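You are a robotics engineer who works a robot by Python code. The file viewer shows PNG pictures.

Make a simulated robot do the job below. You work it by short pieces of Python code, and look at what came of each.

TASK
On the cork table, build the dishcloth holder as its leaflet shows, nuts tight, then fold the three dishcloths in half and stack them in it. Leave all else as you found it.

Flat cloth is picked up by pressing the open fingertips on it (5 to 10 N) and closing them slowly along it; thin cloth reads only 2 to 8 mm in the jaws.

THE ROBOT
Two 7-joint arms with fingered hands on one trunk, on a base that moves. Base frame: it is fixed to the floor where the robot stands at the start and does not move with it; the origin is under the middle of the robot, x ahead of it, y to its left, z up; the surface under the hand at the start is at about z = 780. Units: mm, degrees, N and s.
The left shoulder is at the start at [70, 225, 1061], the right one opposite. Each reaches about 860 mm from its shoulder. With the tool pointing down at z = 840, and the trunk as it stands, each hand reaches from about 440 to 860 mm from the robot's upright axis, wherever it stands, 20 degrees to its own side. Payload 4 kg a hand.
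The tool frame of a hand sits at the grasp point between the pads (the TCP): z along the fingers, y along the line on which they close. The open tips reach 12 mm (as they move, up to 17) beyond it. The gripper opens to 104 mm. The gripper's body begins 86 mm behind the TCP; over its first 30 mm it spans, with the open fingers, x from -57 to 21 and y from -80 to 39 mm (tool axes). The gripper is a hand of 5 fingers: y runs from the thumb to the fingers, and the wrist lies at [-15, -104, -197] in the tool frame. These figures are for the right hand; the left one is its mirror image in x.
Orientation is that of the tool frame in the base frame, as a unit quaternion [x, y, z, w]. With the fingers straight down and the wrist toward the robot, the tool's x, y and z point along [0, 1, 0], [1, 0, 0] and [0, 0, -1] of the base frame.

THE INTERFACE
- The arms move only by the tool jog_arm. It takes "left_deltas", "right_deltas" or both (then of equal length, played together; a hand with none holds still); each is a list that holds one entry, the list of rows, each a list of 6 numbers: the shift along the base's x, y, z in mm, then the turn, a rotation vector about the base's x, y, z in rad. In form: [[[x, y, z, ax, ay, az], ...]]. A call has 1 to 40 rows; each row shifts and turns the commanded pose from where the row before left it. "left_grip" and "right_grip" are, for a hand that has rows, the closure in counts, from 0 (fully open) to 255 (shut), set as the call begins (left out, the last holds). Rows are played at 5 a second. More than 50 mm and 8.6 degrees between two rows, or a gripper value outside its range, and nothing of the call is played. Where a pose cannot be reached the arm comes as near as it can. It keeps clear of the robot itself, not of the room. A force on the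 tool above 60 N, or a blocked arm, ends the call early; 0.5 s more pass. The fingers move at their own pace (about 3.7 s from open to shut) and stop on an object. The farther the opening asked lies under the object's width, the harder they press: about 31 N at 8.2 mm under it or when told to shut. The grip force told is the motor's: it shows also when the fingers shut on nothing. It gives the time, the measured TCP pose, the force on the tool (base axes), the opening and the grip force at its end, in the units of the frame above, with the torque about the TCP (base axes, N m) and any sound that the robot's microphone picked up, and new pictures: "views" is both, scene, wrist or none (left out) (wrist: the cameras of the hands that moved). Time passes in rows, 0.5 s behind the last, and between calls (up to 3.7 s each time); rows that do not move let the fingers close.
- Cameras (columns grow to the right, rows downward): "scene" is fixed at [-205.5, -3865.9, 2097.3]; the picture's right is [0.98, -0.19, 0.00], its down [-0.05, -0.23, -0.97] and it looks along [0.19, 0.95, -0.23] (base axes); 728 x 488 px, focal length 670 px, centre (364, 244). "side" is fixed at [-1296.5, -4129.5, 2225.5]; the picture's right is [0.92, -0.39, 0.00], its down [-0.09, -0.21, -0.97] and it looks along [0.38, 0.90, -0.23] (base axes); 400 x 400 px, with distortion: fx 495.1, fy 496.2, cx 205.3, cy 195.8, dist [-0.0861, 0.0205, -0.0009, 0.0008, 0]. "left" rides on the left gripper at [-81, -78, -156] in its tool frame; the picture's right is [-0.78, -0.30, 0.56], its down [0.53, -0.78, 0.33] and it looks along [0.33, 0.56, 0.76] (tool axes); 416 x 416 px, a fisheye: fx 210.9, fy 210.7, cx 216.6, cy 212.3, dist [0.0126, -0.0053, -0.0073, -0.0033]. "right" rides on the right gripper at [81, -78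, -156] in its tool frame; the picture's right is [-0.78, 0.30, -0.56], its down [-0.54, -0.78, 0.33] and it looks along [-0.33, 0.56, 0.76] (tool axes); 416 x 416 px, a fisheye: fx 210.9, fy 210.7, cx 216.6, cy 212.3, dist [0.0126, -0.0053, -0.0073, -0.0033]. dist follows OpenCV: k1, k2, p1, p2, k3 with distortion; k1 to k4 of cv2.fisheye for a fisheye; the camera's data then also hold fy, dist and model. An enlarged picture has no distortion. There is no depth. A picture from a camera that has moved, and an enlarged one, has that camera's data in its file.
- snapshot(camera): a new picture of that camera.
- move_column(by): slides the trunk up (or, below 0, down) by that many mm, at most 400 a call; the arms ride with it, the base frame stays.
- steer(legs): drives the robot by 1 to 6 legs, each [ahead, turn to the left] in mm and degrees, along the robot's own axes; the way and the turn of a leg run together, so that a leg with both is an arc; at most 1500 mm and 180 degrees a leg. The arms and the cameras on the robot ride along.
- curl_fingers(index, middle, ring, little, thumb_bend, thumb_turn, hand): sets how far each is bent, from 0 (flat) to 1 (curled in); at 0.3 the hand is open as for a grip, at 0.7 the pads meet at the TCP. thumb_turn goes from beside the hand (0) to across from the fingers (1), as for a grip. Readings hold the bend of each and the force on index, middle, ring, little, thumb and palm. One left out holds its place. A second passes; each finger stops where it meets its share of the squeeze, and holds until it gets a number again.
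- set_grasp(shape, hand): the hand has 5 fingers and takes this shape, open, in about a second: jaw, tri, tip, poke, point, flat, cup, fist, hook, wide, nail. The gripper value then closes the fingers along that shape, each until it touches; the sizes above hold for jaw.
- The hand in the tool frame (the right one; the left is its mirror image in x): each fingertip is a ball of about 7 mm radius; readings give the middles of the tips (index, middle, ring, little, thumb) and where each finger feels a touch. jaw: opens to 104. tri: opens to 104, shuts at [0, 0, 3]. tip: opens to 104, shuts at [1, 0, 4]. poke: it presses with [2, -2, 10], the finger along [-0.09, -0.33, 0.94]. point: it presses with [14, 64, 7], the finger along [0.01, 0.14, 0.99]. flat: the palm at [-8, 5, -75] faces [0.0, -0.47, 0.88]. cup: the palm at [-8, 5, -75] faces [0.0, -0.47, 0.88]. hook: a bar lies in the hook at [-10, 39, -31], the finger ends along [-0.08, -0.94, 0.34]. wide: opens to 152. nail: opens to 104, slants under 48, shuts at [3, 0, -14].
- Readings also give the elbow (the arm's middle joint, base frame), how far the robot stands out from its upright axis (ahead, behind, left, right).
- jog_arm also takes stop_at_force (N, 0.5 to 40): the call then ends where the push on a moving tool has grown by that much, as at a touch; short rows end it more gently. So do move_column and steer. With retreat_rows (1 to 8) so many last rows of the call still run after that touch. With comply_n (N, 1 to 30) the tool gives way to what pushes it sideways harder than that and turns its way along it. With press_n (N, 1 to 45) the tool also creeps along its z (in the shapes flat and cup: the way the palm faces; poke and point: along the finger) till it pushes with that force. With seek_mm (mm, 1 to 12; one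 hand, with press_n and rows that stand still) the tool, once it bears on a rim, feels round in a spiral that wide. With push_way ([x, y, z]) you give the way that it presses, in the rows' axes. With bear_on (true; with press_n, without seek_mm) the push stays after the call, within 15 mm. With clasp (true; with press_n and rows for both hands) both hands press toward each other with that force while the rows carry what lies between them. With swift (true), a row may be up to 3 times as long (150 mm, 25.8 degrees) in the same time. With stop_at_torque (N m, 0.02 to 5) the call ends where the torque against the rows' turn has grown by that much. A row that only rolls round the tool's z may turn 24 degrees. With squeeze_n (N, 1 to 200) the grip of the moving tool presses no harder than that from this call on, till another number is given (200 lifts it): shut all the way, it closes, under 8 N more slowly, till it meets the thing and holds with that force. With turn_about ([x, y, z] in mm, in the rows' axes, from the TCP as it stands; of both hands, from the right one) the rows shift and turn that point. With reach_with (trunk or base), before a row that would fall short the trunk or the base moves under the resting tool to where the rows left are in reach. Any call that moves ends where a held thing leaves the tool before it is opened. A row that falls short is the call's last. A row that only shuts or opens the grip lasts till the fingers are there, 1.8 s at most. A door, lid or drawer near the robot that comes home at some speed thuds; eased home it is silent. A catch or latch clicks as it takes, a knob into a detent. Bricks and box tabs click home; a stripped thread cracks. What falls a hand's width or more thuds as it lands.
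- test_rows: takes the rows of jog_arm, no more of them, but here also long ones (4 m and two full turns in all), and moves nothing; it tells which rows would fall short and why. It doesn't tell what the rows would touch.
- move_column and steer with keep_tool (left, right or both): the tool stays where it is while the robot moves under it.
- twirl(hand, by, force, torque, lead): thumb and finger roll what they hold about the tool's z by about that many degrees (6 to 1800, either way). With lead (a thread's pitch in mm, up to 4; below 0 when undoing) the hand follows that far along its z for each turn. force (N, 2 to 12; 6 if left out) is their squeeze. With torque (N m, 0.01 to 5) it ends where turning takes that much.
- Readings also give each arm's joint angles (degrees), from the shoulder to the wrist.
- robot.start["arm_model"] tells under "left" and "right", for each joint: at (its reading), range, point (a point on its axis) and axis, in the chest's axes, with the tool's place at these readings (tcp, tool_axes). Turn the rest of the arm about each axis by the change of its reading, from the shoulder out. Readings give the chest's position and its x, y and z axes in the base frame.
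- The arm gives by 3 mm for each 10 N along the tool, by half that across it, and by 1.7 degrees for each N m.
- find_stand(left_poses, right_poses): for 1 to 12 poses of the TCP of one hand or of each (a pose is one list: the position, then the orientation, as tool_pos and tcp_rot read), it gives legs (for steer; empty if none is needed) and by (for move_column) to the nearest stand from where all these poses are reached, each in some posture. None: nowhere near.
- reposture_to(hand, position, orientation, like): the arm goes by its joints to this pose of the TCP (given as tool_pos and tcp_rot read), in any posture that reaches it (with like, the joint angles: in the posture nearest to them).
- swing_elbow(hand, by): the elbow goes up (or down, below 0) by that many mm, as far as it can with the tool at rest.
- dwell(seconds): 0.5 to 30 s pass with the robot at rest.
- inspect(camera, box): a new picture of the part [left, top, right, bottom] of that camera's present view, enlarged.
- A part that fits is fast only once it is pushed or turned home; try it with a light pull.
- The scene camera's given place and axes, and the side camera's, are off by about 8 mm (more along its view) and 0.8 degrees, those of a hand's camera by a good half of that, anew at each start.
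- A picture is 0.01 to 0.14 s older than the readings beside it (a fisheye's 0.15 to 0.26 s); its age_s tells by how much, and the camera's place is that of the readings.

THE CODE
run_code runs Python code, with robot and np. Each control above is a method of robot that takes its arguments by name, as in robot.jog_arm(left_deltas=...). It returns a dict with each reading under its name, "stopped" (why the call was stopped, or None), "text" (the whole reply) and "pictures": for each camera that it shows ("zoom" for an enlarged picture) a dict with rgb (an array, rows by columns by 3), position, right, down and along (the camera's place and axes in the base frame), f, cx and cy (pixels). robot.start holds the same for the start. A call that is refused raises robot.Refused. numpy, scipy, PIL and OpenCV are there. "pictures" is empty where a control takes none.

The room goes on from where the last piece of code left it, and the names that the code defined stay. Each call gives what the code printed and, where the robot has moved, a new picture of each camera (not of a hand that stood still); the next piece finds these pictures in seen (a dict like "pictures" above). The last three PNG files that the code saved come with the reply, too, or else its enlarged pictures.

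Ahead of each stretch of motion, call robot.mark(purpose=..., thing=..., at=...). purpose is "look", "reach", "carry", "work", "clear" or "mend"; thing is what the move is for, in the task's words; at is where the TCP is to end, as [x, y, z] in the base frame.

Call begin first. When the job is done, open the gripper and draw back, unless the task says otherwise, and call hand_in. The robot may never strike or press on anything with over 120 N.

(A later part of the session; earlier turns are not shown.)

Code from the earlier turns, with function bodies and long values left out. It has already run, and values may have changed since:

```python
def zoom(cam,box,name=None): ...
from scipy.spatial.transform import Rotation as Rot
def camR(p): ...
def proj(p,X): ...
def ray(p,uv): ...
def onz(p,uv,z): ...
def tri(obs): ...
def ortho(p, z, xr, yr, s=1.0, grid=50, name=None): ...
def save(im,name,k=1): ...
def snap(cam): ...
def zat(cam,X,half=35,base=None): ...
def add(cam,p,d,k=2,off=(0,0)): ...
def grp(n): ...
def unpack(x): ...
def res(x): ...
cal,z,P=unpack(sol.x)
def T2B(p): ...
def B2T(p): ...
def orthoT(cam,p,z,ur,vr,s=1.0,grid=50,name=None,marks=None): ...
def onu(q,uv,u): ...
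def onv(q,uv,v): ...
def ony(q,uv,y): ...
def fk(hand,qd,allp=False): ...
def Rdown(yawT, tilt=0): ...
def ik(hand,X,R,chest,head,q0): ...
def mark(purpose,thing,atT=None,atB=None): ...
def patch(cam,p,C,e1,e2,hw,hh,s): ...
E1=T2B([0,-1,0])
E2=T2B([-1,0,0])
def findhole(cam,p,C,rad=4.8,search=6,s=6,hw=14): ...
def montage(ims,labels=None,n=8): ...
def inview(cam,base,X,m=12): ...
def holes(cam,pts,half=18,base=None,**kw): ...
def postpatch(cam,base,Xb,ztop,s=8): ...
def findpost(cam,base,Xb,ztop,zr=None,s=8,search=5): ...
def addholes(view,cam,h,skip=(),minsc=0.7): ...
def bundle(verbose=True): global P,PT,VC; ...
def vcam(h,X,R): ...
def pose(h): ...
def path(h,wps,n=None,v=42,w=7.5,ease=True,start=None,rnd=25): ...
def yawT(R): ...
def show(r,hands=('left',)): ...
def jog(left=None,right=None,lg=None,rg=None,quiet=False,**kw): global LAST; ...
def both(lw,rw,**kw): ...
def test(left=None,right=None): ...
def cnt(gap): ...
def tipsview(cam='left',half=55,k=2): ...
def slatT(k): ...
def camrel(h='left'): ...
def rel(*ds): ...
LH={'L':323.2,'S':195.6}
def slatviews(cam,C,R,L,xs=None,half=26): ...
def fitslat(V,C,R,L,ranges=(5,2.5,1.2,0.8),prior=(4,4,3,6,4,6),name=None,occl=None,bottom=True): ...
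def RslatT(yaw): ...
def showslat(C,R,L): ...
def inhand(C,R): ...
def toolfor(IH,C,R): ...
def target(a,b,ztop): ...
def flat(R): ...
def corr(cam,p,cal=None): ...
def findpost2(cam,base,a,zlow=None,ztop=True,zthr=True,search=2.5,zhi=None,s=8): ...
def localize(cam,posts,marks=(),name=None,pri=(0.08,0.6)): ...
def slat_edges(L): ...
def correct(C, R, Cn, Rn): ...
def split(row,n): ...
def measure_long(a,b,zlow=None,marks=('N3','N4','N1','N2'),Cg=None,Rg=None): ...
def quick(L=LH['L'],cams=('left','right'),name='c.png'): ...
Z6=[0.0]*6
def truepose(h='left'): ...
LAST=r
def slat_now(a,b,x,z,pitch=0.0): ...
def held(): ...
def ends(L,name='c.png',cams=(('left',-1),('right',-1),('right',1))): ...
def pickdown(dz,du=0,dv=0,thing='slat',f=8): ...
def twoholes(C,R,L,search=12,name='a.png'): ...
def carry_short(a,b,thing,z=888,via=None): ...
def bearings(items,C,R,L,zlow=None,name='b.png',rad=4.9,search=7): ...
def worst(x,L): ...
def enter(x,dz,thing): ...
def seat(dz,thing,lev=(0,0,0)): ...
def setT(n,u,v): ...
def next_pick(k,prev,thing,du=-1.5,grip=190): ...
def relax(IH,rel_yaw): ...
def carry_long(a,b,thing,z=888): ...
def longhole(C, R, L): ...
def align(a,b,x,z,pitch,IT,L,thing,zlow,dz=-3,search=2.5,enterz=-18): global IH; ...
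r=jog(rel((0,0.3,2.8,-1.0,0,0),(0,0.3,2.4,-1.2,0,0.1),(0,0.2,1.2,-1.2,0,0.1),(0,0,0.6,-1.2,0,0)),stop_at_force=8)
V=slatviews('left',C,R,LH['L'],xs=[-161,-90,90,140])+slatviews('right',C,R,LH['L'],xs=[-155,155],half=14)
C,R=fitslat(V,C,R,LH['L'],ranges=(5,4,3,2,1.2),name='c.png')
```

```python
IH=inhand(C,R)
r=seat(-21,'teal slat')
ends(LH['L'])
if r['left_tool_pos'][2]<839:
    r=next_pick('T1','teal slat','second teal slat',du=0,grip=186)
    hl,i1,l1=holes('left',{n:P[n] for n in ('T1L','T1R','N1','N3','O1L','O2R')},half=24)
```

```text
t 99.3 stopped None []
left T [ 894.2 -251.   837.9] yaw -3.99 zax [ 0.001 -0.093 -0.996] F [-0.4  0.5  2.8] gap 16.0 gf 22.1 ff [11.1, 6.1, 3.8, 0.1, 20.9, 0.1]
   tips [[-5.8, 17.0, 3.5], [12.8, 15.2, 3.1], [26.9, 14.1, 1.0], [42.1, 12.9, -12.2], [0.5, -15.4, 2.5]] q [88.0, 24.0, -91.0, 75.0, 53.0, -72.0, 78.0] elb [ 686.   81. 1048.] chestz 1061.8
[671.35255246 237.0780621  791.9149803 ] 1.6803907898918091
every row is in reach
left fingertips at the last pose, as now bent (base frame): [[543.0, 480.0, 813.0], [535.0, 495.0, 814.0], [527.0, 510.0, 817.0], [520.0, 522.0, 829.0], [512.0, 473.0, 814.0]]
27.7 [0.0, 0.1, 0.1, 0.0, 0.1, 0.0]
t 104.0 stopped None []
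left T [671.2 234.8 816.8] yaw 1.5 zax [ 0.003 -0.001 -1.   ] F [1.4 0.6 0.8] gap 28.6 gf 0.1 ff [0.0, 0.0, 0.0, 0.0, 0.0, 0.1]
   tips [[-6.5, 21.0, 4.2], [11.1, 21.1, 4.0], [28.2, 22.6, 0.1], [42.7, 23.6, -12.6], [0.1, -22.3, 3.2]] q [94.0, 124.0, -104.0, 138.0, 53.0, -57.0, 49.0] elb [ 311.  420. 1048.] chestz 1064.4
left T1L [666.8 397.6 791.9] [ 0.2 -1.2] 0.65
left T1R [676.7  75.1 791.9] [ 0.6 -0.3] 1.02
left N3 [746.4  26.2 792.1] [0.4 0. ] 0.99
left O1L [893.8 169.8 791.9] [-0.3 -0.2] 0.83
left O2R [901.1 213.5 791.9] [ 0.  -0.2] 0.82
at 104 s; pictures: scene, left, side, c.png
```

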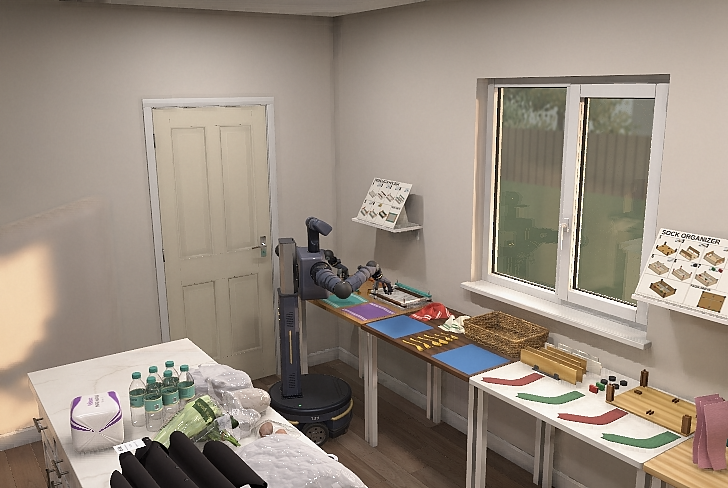

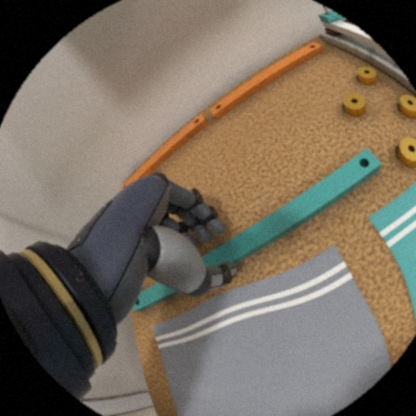

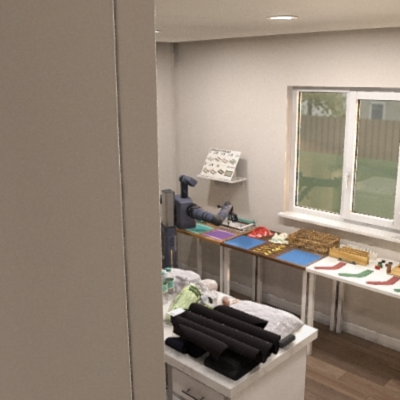

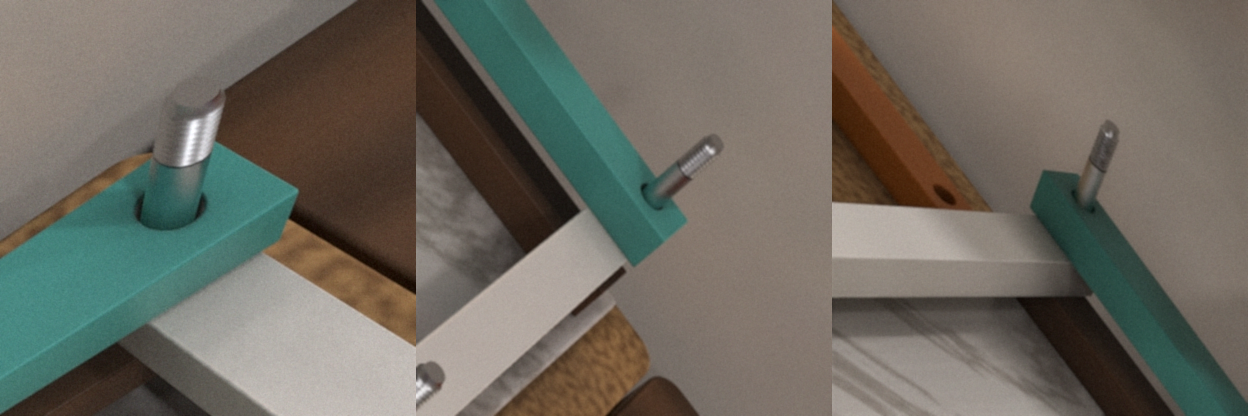

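```python
r=pickdown(-24.3,0.3,-0.5,'second teal slat')
if r['stopped'] is None and max(r['left_finger forces'])<3:
    r=jog([Z6],lg=255,squeeze_n=22); print(r.get('left_touch'))
    X,Rt=pose('left'); C=X+Rt@[3,0,0.3]; C[2]=791.9; R=RslatT(yawT(Rt)+3.5)
    C,R=longhole(C,R,LH['L']); showslat(C,R,LH['L']); IH=inhand(C,R); print(IH[0],yawT(Rt))
    IH=relax(IH,3.6)
    r=carry_long('NL','NR','second teal slat',z=889)
    C,R=held(); showslat(C,R,LH['L'])
    ITN=[('left','NR',-1,840),('right','NR',-1,856),('right','NL',1,858)]
    x=bearings(ITN,C,R,LH['L'],zlow=818,search=3)
```

```text
t 105.7 stopped None []
left T [671.6 234.2 792.6] yaw 1.65 zax [ 0.002  0.001 -1.   ] F [-0.5  1.   0. ] gap 28.6 gf 0.0 ff [0.1, 0.1, 0.1, 0.0, 0.1, 0.0]
   tips [[-6.5, 21.0, 4.2], [11.1, 21.1, 4.0], [28.2, 22.6, 0.1], [42.7, 23.6, -12.6], [0.1, -22.3, 3.2]] q [94.0, 123.0, -110.0, 137.0, 47.0, -54.0, 52.0] elb [ 317.  421. 1048.] chestz 1064.4
None
t 107.0 stopped None []
left T [671.4 234.1 792.4] yaw 1.5 zax [ 0.002  0.001 -1.   ] F [-0.7  0.9  0.4] gap 17.4 gf 22.1 ff [12.0, 5.2, 2.5, 0.0, 19.8, 0.0]
   tips [[-4.6, 16.9, 4.2], [10.9, 16.6, 3.3], [28.1, 15.0, 0.2], [43.3, 13.3, -13.4], [-1.6, -15.1, 1.8]] q [93.0, 123.0, -110.0, 137.0, 47.0, -54.0, 52.0] elb [ 317.  421. 1048.] chestz 1064.4
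[[-5.7, 13.0, 3.4], [10.6, 10.7, 3.5], [27.1, 10.3, 0.1], None, [-0.8, -10.1, 1.5]]
hole [691.1  75.7 791.9] 0.98
holes +x [651.9 396.5 791.9]  -x [691.1  75.7 791.9] yaw 6.96 pitch 0.0 roll 0.0
[2.00003687 0.09536795 0.50232554] 1.495068962724859
left hand would fall short: row 6, 7, 8, 9 (row 6: joint 4 at its end (1 is at the shoulder); short by 36.0 mm and 1.0 degrees; another posture of the arm reaches the last pose; with reach_with the robot looks for a place from which the rows are in reach)
left fingertips at the last pose, as now bent (base frame): [[757.0, 44.0, 886.0], [751.0, 59.0, 887.0], [744.0, 75.0, 890.0], [738.0, 88.0, 903.0], [726.0, 38.0, 888.0]]
holes +x [657.1 397.  792.1]  -x [685.8  75.1 791.7] yaw 5.1 pitch 0.06 roll -0.1
Traceback (most recent call last):
  File "code29", line 4, in findpost2
    p,C,e1,im=postpatch(cam,base,Xb,zt,s); q=corr(cam,p)
              ~~~~~~~~~^^^^^^^^^^^^^^^^^^
  File "code11", line 50, in postpatch
    p=zat(cam,C,30,corr(cam,base))
  File "code5", line 8, in zat
    return zoom(cam,box)
  File "code2", line 4, in zoom
    r=robot.inspect(camera=cam, box=box)
Refused: -970 is not a number from 0 to 416
at 107 s; pictures: scene, left, side, 620_zoom.png
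```

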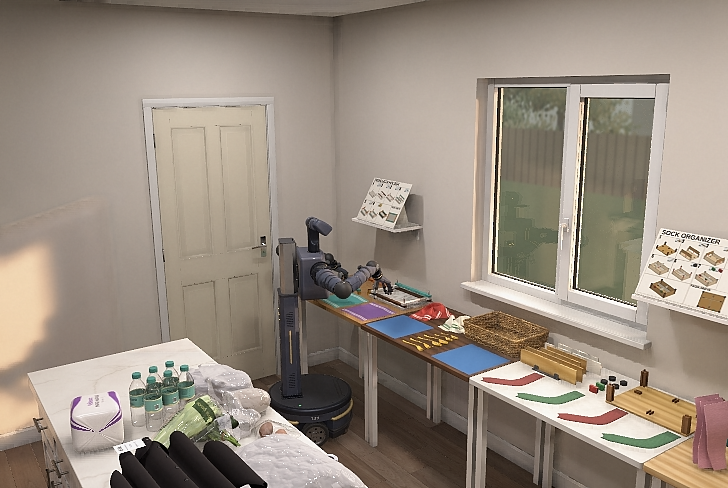

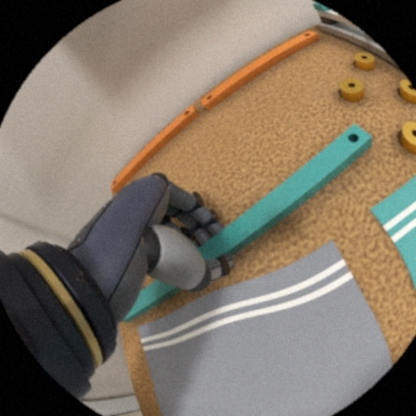

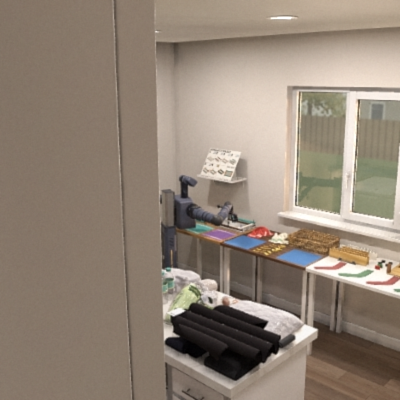

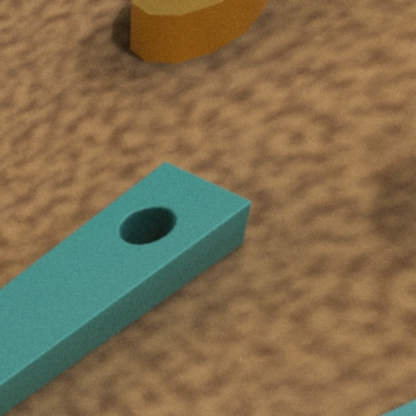

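```python
X0,_=pose('left'); Xt,Rt=toolfor(IH,*target('NL','NR',889))
rows=path('left',[(X0+T2B([3,0,45]),None),(T2B((742,140,908)),Rt),(T2B((735,-30,912)),Rt),(Xt+T2B([3,45,18]),Rt),(Xt,Rt)],v=38)
t=test(rows)
if t['text'].startswith('every row'):
    mark('carry','second teal slat',atB=Xt); r=jog(rows)
    C,R=held(); showslat(C,R,LH['L'])
    x=bearings(ITN,C,R,LH['L'],zlow=818,search=3)
```

```text
every row is in reach
left fingertips at the last pose, as now bent (base frame): [[758.0, 44.0, 886.0], [752.0, 59.0, 887.0], [745.0, 75.0, 890.0], [738.0, 88.0, 903.0], [726.0, 37.0, 888.0]]
t 111.1 stopped None []
left T [ 698.1 -249.6  889.3] yaw -3.37 zax [ 0.002  0.001 -1.   ] F [1.  0.2 0.3] gap 16.2 gf 22.5 ff [11.4, 5.1, 3.8, 0.0, 20.4, 0.0]
   tips [[-6.1, 15.3, 3.7], [10.9, 16.6, 3.3], [28.0, 13.6, -0.2], [43.3, 13.3, -13.4], [-1.2, -14.5, 3.1]] q [95.0, 22.0, -91.0, 110.0, 59.0, -100.0, 104.0] elb [ 685.   69. 1089.] chestz 1062.2
holes +x [697.6 -86.  889. ]  -x [ 698.9 -409.2  888.6] yaw 0.23 pitch 0.06 roll -0.1
left NR [1.45]
    left NR n [0.7  0.72] off 2.54 score 0.91
right NR [-0.05]
    right NR n [-0.02  1.  ] off 1.9 score 0.83
right NL [0.05]
    right NL n [-0.72  0.69] off 2.67 score 0.8
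z [('left', 'NR', 888.6), ('right', 'NR', 887.1), ('right', 'NL', 891.1)]
slat is off by du,dv,dyaw [-0.1   1.93  0.62] res [ 0. -0.  0.]
at 111 s; pictures: scene, left, side, b.png
```

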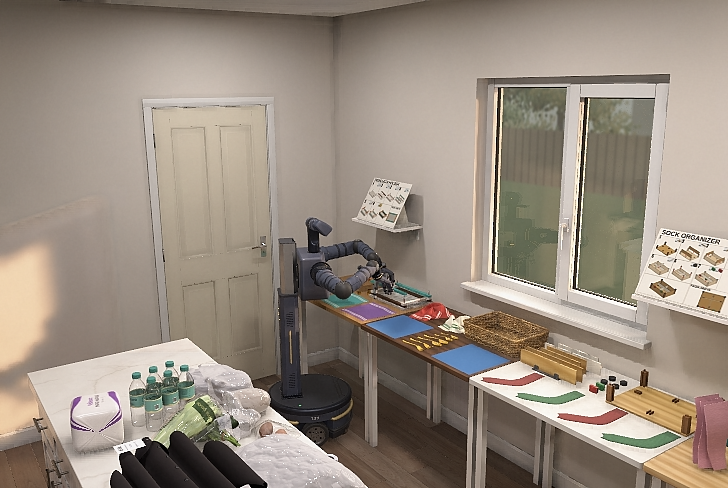

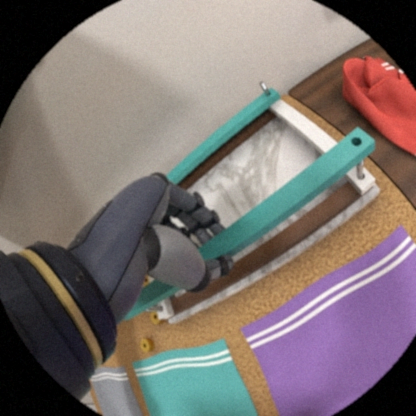

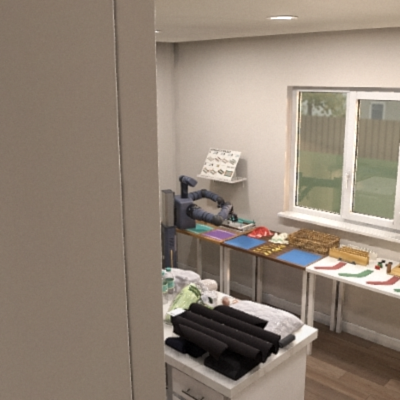

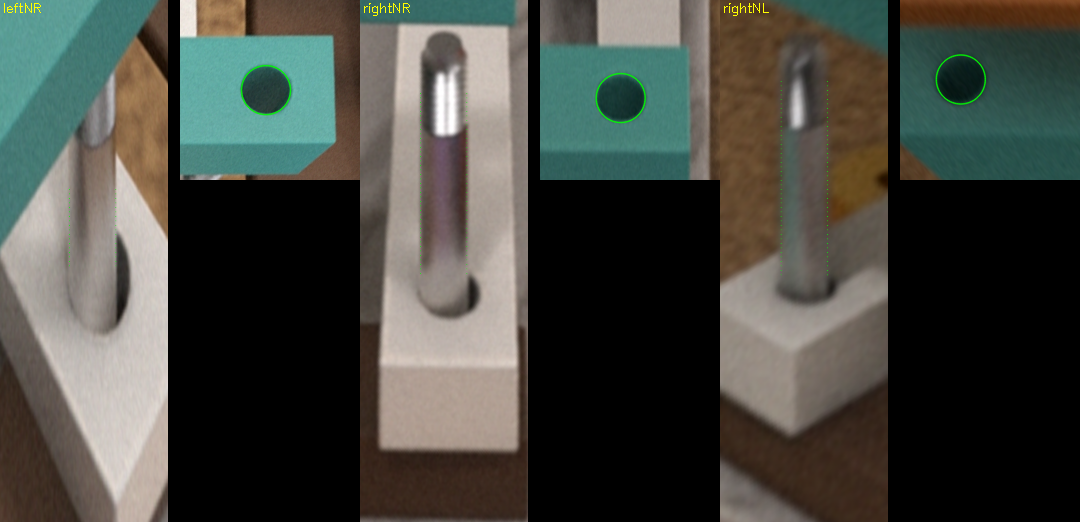

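```python
x=align('NL','NR',x,889,0.7,ITN,LH['L'],'second teal slat',818,dz=-5,enterz=-25)
```

```text
t 111.7 stopped None []
left T [ 698.8 -251.7  885.1] yaw -4.04 zax [ 0.002  0.001 -1.   ] F [0.4 0.9 0.5] gap 16.2 gf 21.8 ff [11.4, 5.3, 3.7, 0.0, 20.4, 0.0]
   tips [[-6.1, 15.3, 3.7], [10.9, 16.6, 3.3], [28.0, 13.6, -0.2], [43.3, 13.3, -13.4], [-1.2, -14.5, 3.1]] q [94.0, 22.0, -91.0, 110.0, 58.0, -99.0, 104.0] elb [ 685.   68. 1087.] chestz 1062.2
left NR [1.8]
    left NR n [0.69 0.72] off 0.99 score 0.93
right NR [0.3]
    right NR n [-0.02  1.  ] off 0.16 score 0.84
right NL [0.65]
    right NL n [-0.72  0.7 ] off -0.07 score 0.79
z [('left', 'NR', 884.6), ('right', 'NR', 883.2), ('right', 'NL', 886.6)]
slat is off by du,dv,dyaw [0.76 0.19 0.17] res [-0. -0.  0.]
worst 1.2470784807926865
t 113.2 stopped stopped in row 5 (left hand): the force on the tool changed by as much as was asked; the commanded pose now lies on the row's line, as far along as the tool got []
left T [ 697.8 -251.9  879.1] yaw -4.45 zax [ 0.003  0.002 -1.   ] F [ 0.8 -0.1  1.7] gap 16.0 gf 22.1 ff [11.4, 5.4, 4.1, 0.0, 20.7, 0.1]
   tips [[-6.1, 15.3, 4.5], [10.9, 16.6, 3.3], [26.3, 14.6, -0.2], [43.3, 13.3, -13.4], [1.7, -15.6, 2.6]] q [94.0, 22.0, -92.0, 110.0, 57.0, -99.0, 104.0] elb [ 685.   68. 1082.] chestz 1062.1
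at 113 s; pictures: scene, left, side, b.png, c.png
```

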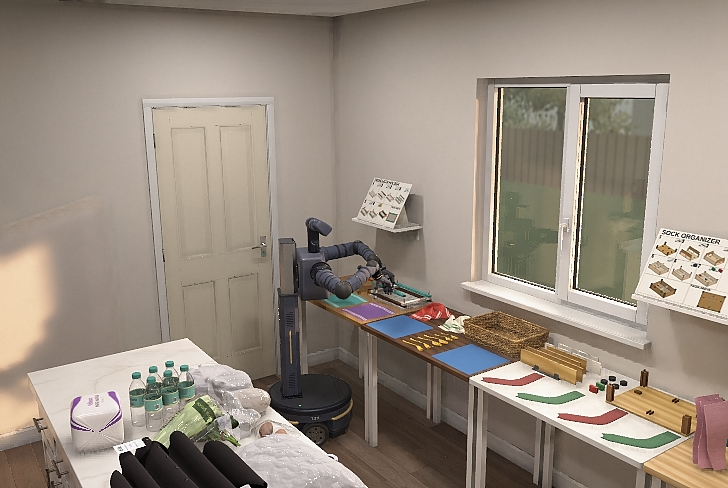

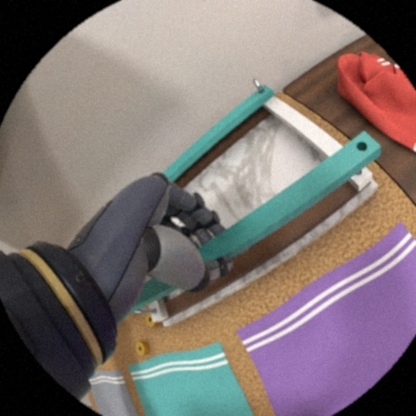

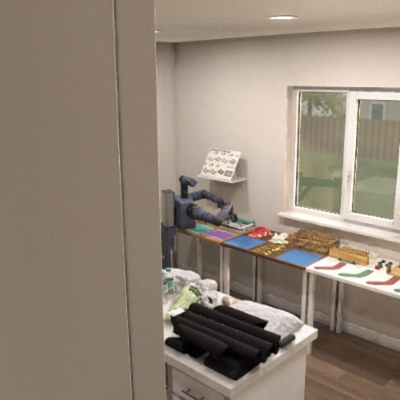

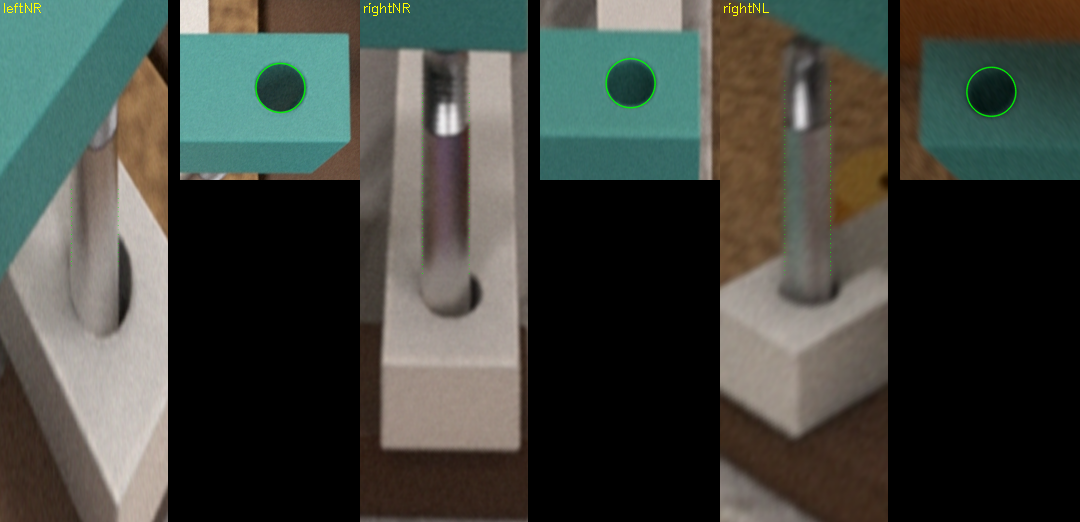

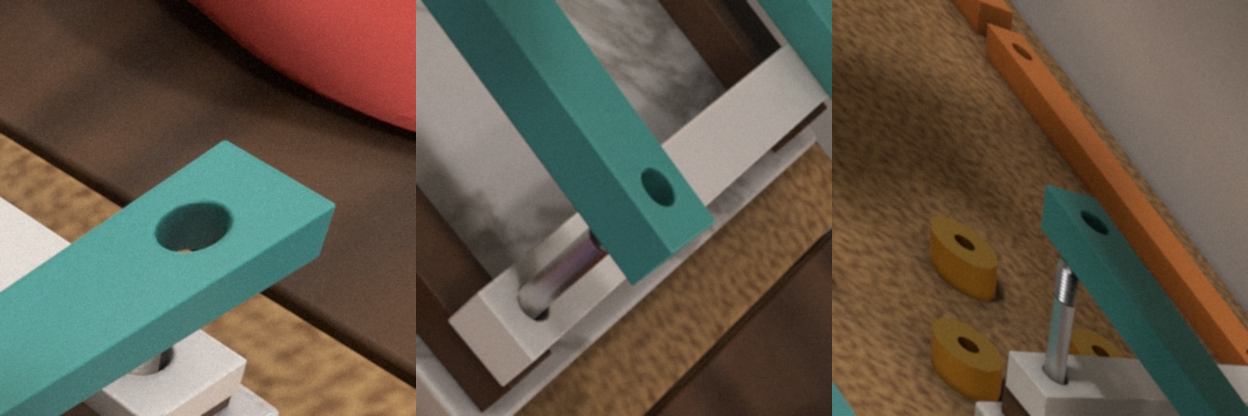

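```python
C,R=held(); R=Rot.from_euler('z',-1.5,degrees=True).as_matrix()@R
ITN2=[('left','NR',-1,835),('right','NR',-1,850),('right','NL',1,854)]
x=bearings(ITN2,C,R,LH['L'],zlow=816,search=3)
```

```text
left NR [2.6]
    left NR n [0.69 0.72] off -4.88 score 0.93
right NR [0.05]
    right NR n [-0.02  1.  ] off 0.15 score 0.87
right NL [0.05]
    right NL n [-0.72  0.69] off -6.06 score 0.81
z [('left', 'NR', 877.7), ('right', 'NR', 877.4), ('right', 'NL', 879.2)]
slat is off by du,dv,dyaw [ 0.45 -0.27 -2.65] res [-0. -0. -0.]
at 113 s; pictures: b.png
```

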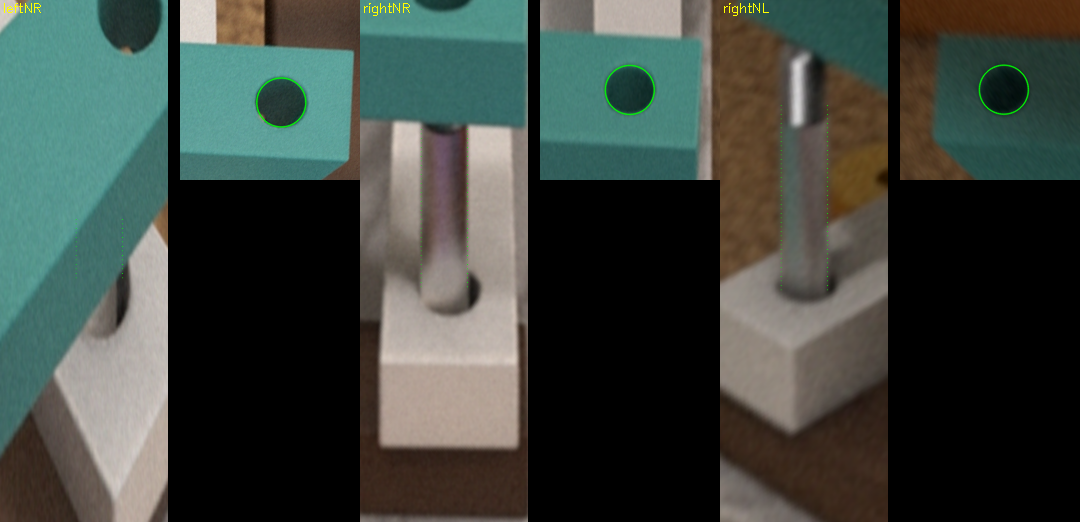

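```python
x=np.array([-0.2,-0.2,-2.95]); IH=inhand(*slat_now('NL','NR',x,878,0.2))
mark('mend','second teal slat',(698,-251.7,883))
r=jog(rel((0,0,3),(0.1,0.1,1.5,0,0,1.5),(0.1,0.1,0,0,0,1.55)))
C,R=held(); x=bearings(ITN,C,R,LH['L'],zlow=818,search=2.5); print(worst(x,LH['L']))
```

```text
t 114.3 stopped None []
left T [ 698.5 -251.6  883.1] yaw -1.24 zax [ 0.002  0.001 -1.   ] F [ 0.2  0.9 -0.6] gap 15.7 gf 22.2 ff [11.1, 5.3, 4.2, 0.0, 20.6, 0.0]
   tips [[-6.1, 15.3, 4.5], [10.9, 16.6, 3.3], [26.3, 14.6, -0.2], [43.3, 13.3, -13.4], [1.7, -15.6, 2.6]] q [94.0, 21.0, -91.0, 109.0, 58.0, -101.0, 106.0] elb [ 685.   62. 1083.] chestz 1062.2
left NR [1.1]
    left NR n [0.69 0.73] off 0.12 score 0.93
right NR [-0.05]
    right NR n [-0.02  1.  ] off 0.29 score 0.85
right NL [0.2]
    right NL n [-0.72  0.69] off 0.03 score 0.82
z [('left', 'NR', 882.6), ('right', 'NR', 880.2), ('right', 'NL', 884.3)]
slat is off by du,dv,dyaw [ 0.06  0.29 -0.07] res [0. 0. 0.]
0.3740974365285258
at 114 s; pictures: scene, left, side, b.png
```

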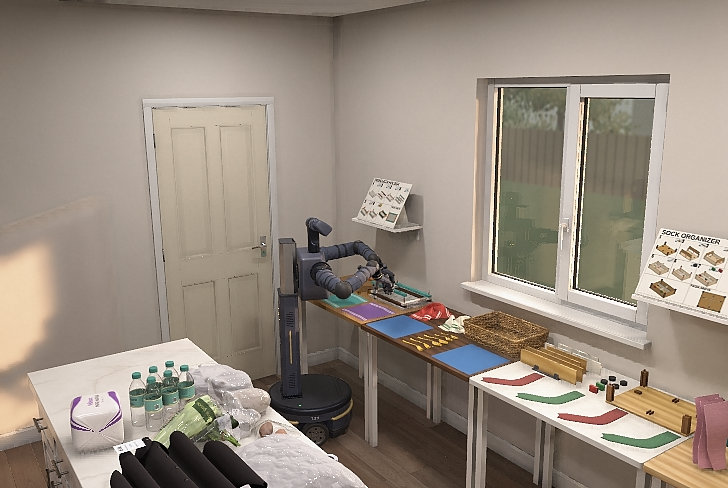

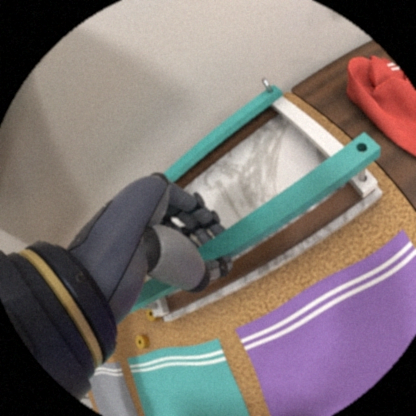

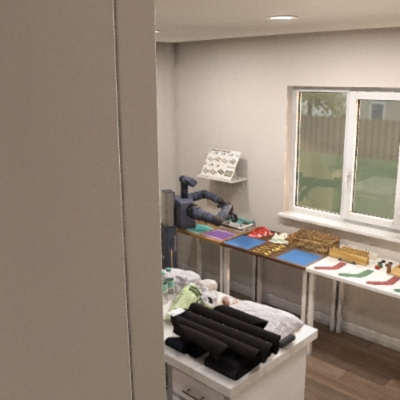

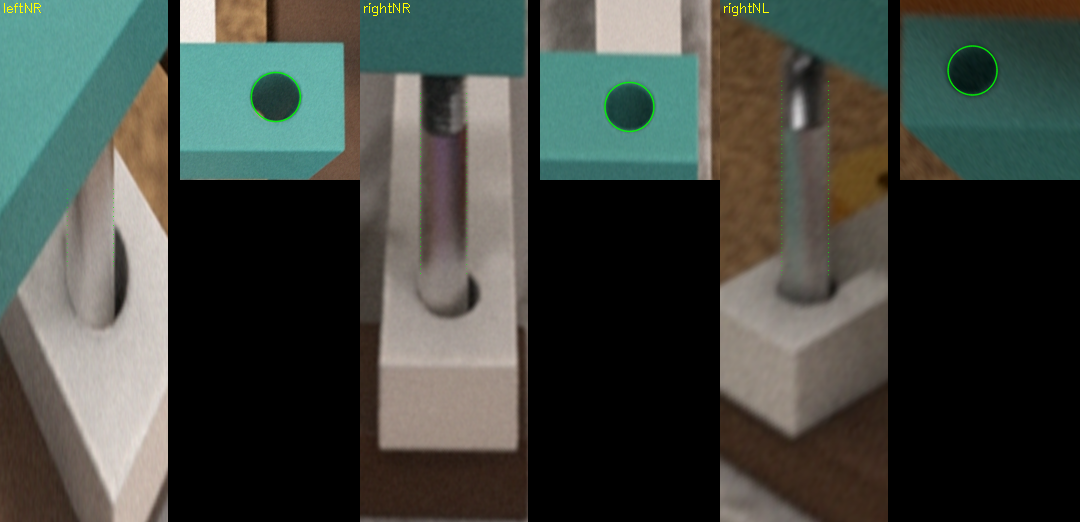

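```python
r=enter(np.zeros(3),-23,'second teal slat'); ends(LH['L'])
```

```text
t 116.2 stopped None []
left T [ 698.3 -251.6  859.8] yaw -1.4 zax [ 0.001  0.003 -1.   ] F [1.2 0.8 0.9] gap 15.7 gf 21.7 ff [10.8, 5.4, 4.1, 0.0, 20.1, 0.1]
   tips [[-6.1, 15.3, 4.5], [10.4, 15.8, 2.1], [26.3, 14.6, -0.2], [43.3, 13.3, -13.4], [0.2, -16.3, 3.1]] q [92.0, 21.0, -93.0, 109.0, 56.0, -100.0, 107.0] elb [ 686.   62. 1070.] chestz 1062.2
at 116 s; pictures: scene, left, side, c.png
```

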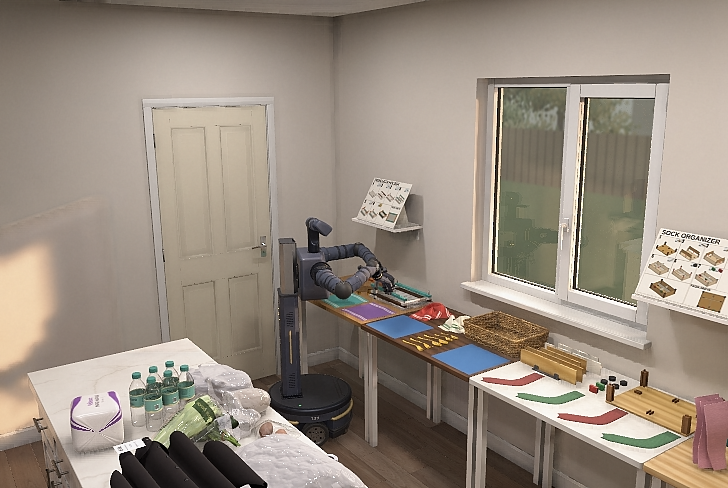

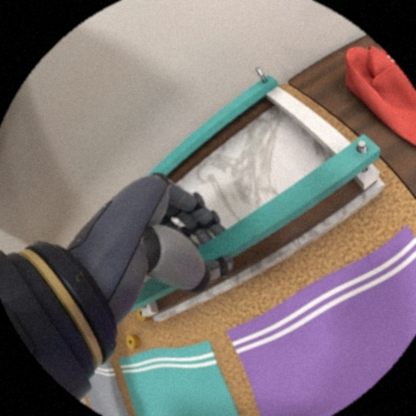

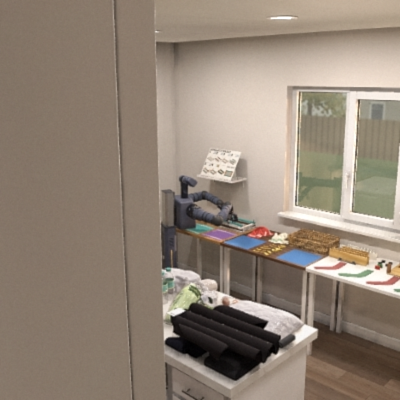

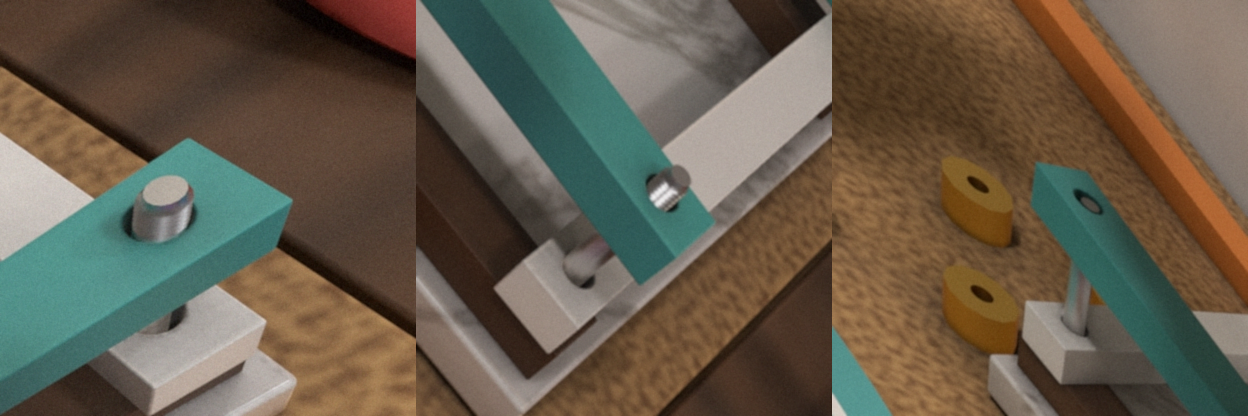

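```python
base=snap('right'); p=zat('right',P['tNL'],8,base)
i1=patch('right',p,P['tNL'],E1,E2,20,20,16)
p=zat('scene',P['tNL'],8); i2=patch('scene',p,P['tNL'],E1,E2,20,20,16)
save(np.hstack([i1,i2]),'a.png')
C,R=slat_now('NL','NR',[0,0,0],860,1.4)
V=slatviews('left',C,R,LH['L'],xs=[-161,-90,90,140])+slatviews('right',C,R,LH['L'],xs=[-155,155],half=14)
C,R=fitslat(V,C,R,LH['L'],ranges=(4,3,2,1.2),name='c.png'); showslat(C,R,LH['L']); print(LAST['left_ft_torque'],LAST.get('left_touch'))
```

```text
fit n 337 med 0.75 x [-0.02  1.15  1.26  0.98 -0.09  0.16]
holes +x [696.4 -86.  865.5]  -x [ 697.5 -409.1  857.1] yaw 0.21 pitch 1.49 roll 0.98
[-0.09, 0.28, -0.13] [[-6.1, 10.9, 3.9], [10.6, 11.3, 3.7], [27.4, 9.9, 0.6], None, [0.4, -11.2, 2.9]]
at 116 s; pictures: a.png, c.png
```

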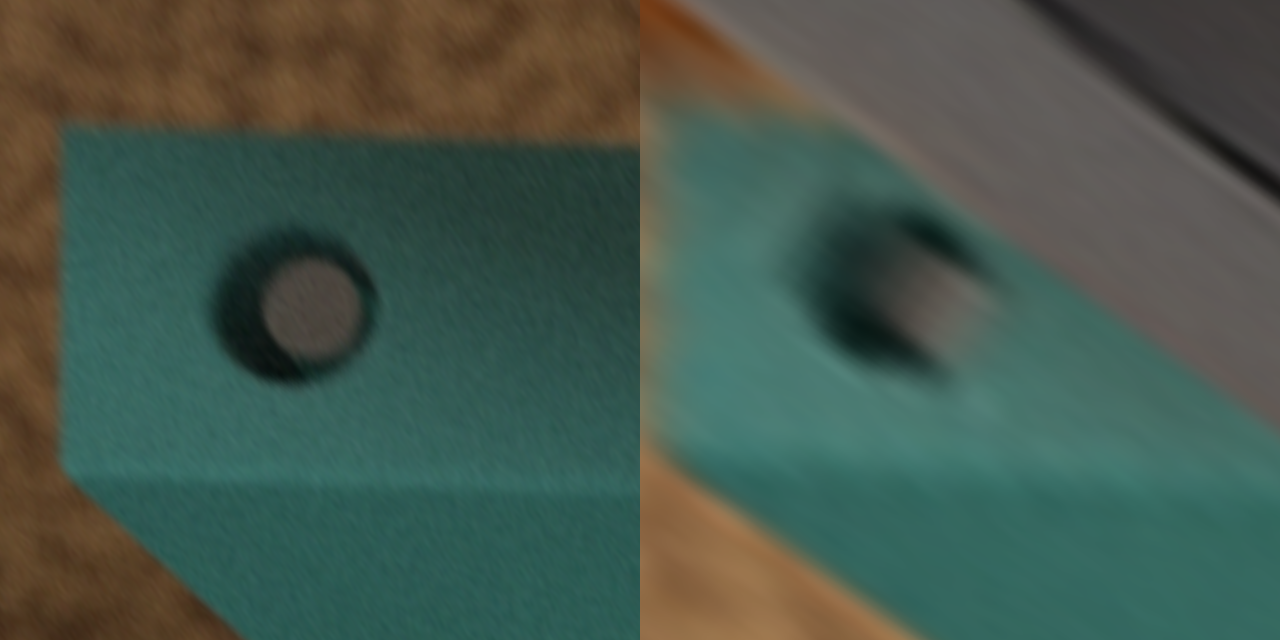

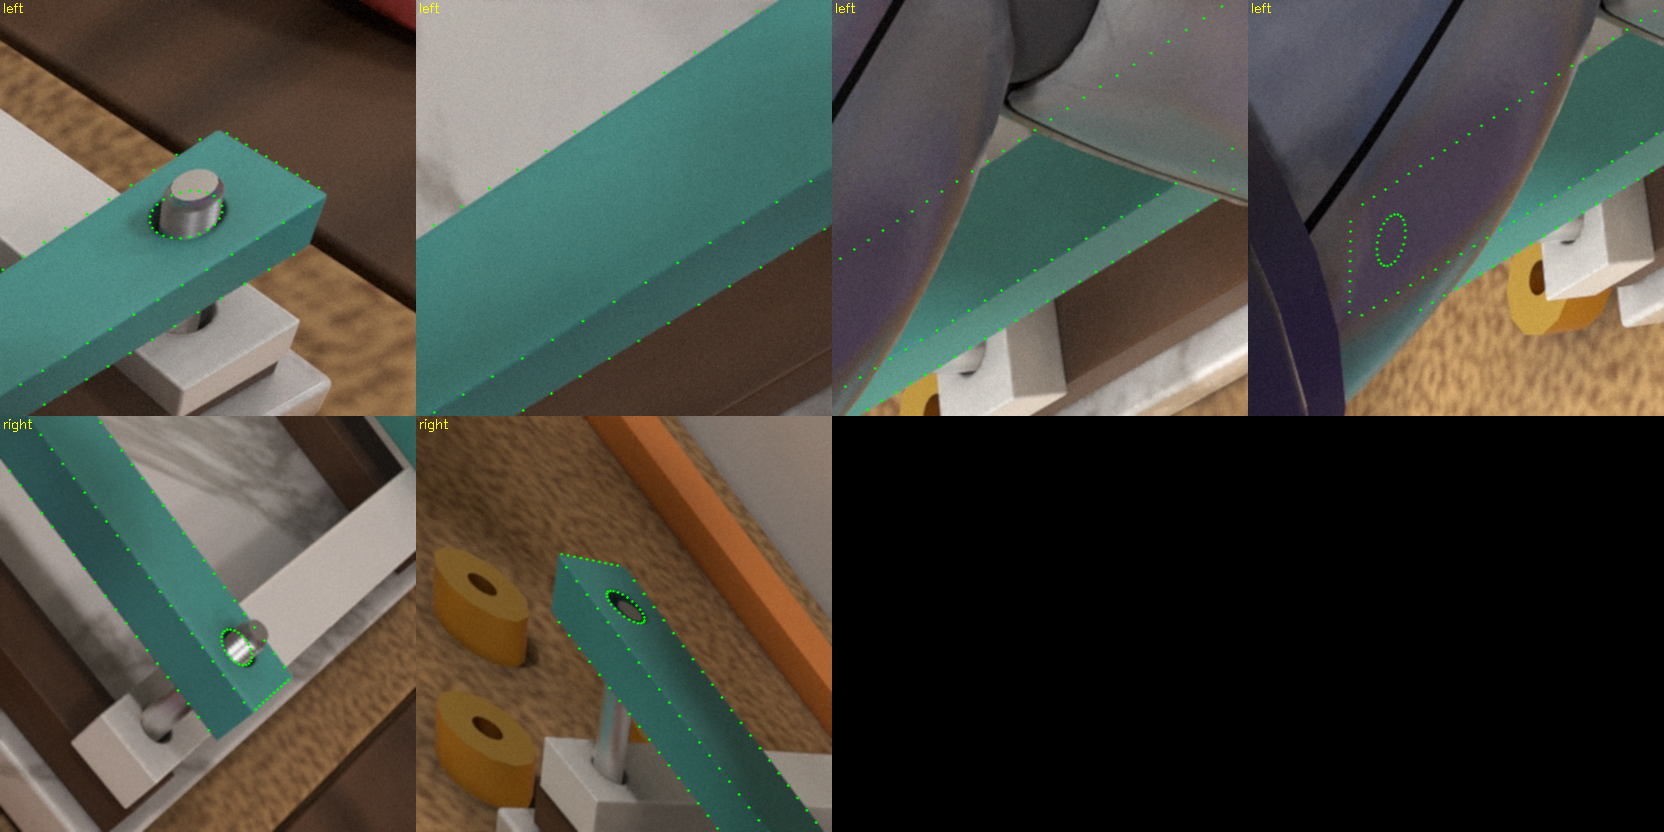

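```python
IH=inhand(C,R)
mark('carry','second teal slat',(698.7,-251.6,838))
r=jog(rel((0.4,0,0.5,-0.4,0,-0.25),(0,0,-1,-0.5,0,0),(0,0,-2.5,-0.4,0,0),(0,0,-4),(0,0,-4)),stop_at_force=7)
C,R=held()
V=slatviews('left',C,R,LH['L'],xs=[-161,-90,90,140])+slatviews('right',C,R,LH['L'],xs=[-155,155],half=14)
C,R=fitslat(V,C,R,LH['L'],ranges=(5,4,3,2,1.2),name='c.png'); showslat(C,R,LH['L'])
```

```text
t 117.6 stopped None []
left T [ 698.7 -251.4  849.4] yaw -1.65 zax [ 0.    -0.019 -1.   ] F [-0.2 -0.1 -0.4] gap 15.7 gf 21.8 ff [10.9, 5.2, 3.7, 0.0, 20.0, 0.0]
   tips [[-6.1, 15.3, 4.5], [10.4, 15.8, 2.1], [26.3, 14.6, -0.2], [43.3, 13.3, -13.4], [0.2, -16.3, 3.1]] q [90.0, 22.0, -93.0, 110.0, 54.0, -98.0, 108.0] elb [ 686.   67. 1062.] chestz 1062.2
fit n 342 med 0.71 x [-0.42  0.11 -0.1  -0.32  1.02  0.37]
holes +x [696.3 -86.2 848.5]  -x [ 698.2 -409.4  852.8] yaw 0.34 pitch -0.76 roll 0.68
at 118 s; pictures: scene, left, side, c.png
```

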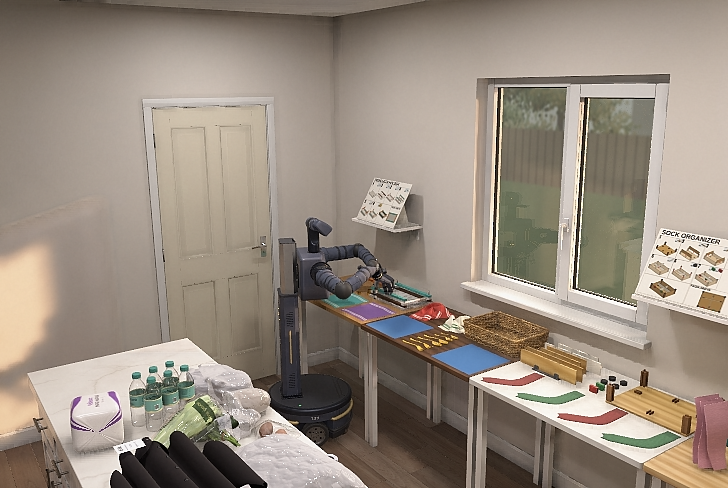

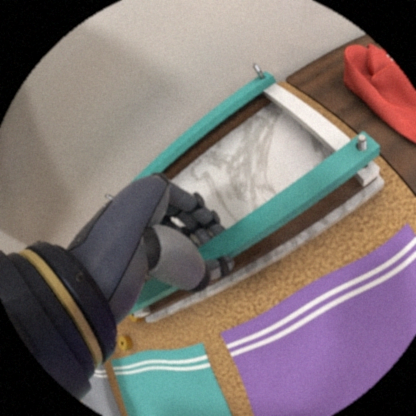

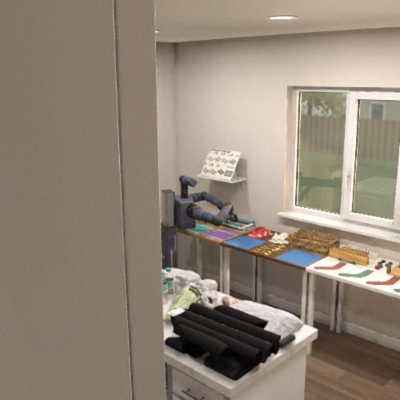

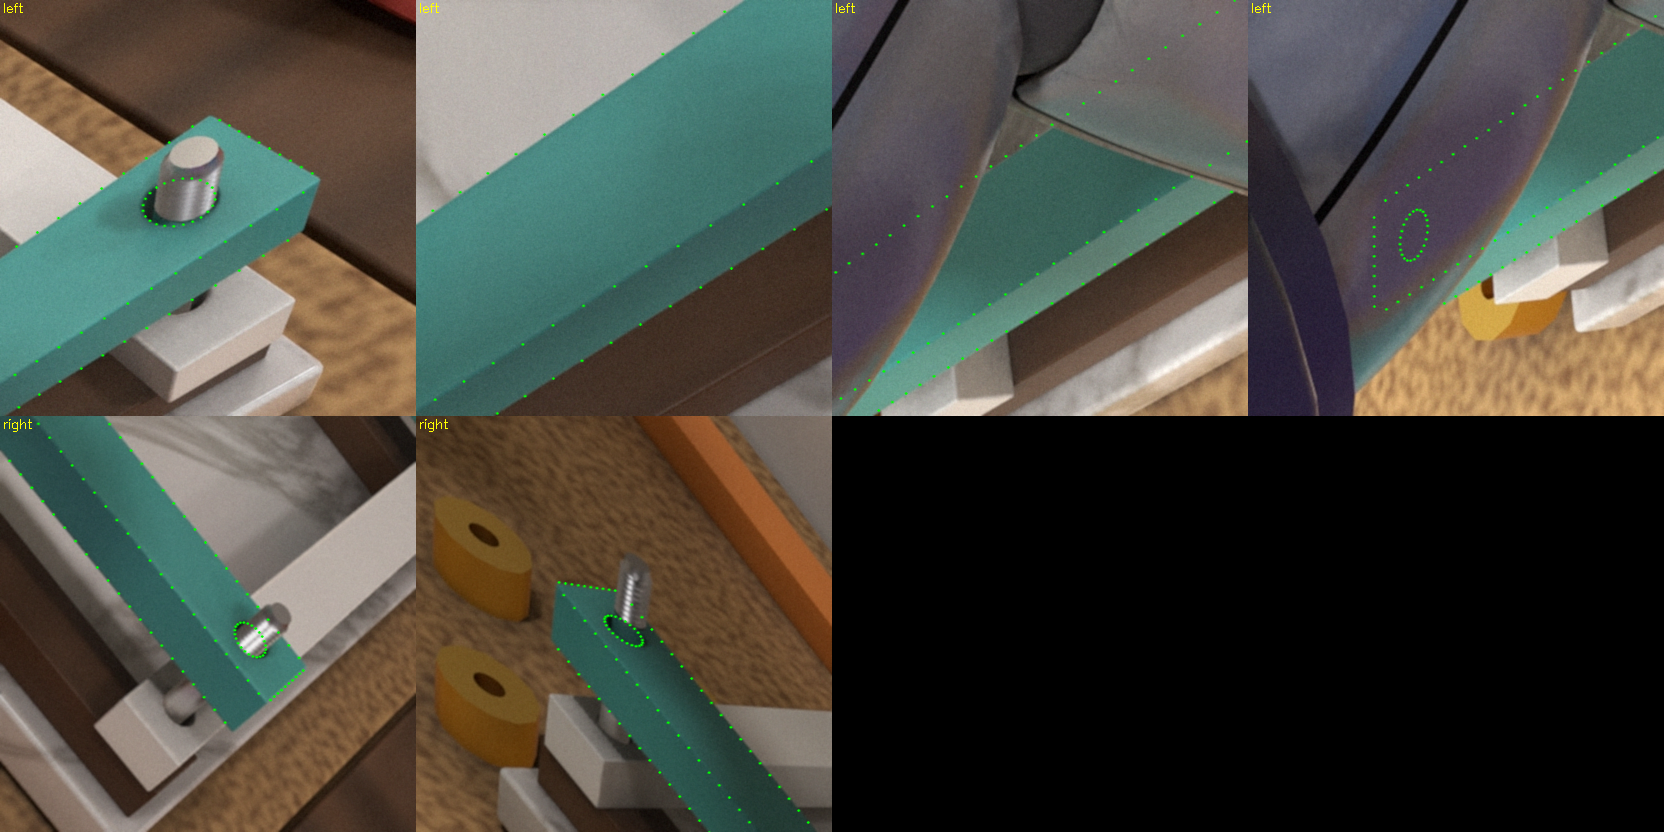

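```python
IH=inhand(C,R)
r=seat(-13.5,'second teal slat',lev=(0.4,0,0))
ends(LH['L'])
if r['left_tool_pos'][2]<838.5:
    r=next_pick('O1','second teal slat','orange slat',du=0,grip=186)
    hl,i1,l1=holes('left',{n:P[n] for n in ('O1L','O1R','N4','N3')},half=24)
```

```text
t 118.8 stopped None []
left T [ 698.3 -251.6  838.1] yaw -1.49 zax [ 0.003 -0.019 -1.   ] F [1.9 0.7 3.1] gap 15.7 gf 22.1 ff [11.1, 5.4, 3.9, 0.0, 20.2, 0.1]
   tips [[-6.1, 15.3, 4.5], [10.4, 15.8, 2.1], [26.3, 14.6, -0.2], [43.3, 13.3, -13.4], [0.2, -16.3, 3.1]] q [89.0, 22.0, -94.0, 110.0, 52.0, -98.0, 108.0] elb [ 685.   66. 1055.] chestz 1062.3
[894.31345875  72.20473752 791.9149803 ] 0.10792507501688947
every row is in reach
left fingertips at the last pose, as now bent (base frame): [[812.0, 414.0, 811.0], [806.0, 430.0, 812.0], [799.0, 444.0, 815.0], [791.0, 458.0, 829.0], [781.0, 407.0, 813.0]]
26.9 [0.0, 0.0, 0.1, 0.1, 0.0, 0.0]
t 122.9 stopped None []
left T [894.7  69.8 815.6] yaw -0.16 zax [-0.005  0.004 -1.   ] F [-0.6  1.  -0.4] gap 28.0 gf 0.1 ff [0.0, 0.0, 0.0, 0.1, 0.0, 0.0]
   tips [[-5.9, 21.0, 3.6], [10.7, 20.3, 4.1], [27.1, 22.8, 0.0], [42.7, 23.9, -13.1], [0.0, -21.6, 4.2]] q [86.0, 70.0, -94.0, 101.0, 55.0, -64.0, 64.0] elb [ 595.  322. 1053.] chestz 1062.3
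left O1L [894.5 169.4 791.9] [ 0.4 -0.7] 0.59
left O1R [894.9 -26.6 791.9] [ 0.4 -0.9] 1.0
left N4 [777.2 -32.2 792.1] [ 0.5 -1.1] 1.42
left N3 [746.4  25.2 792.1] [ 0.4 -1. ] 1.36
at 123 s; pictures: scene, left, side, c.png
```

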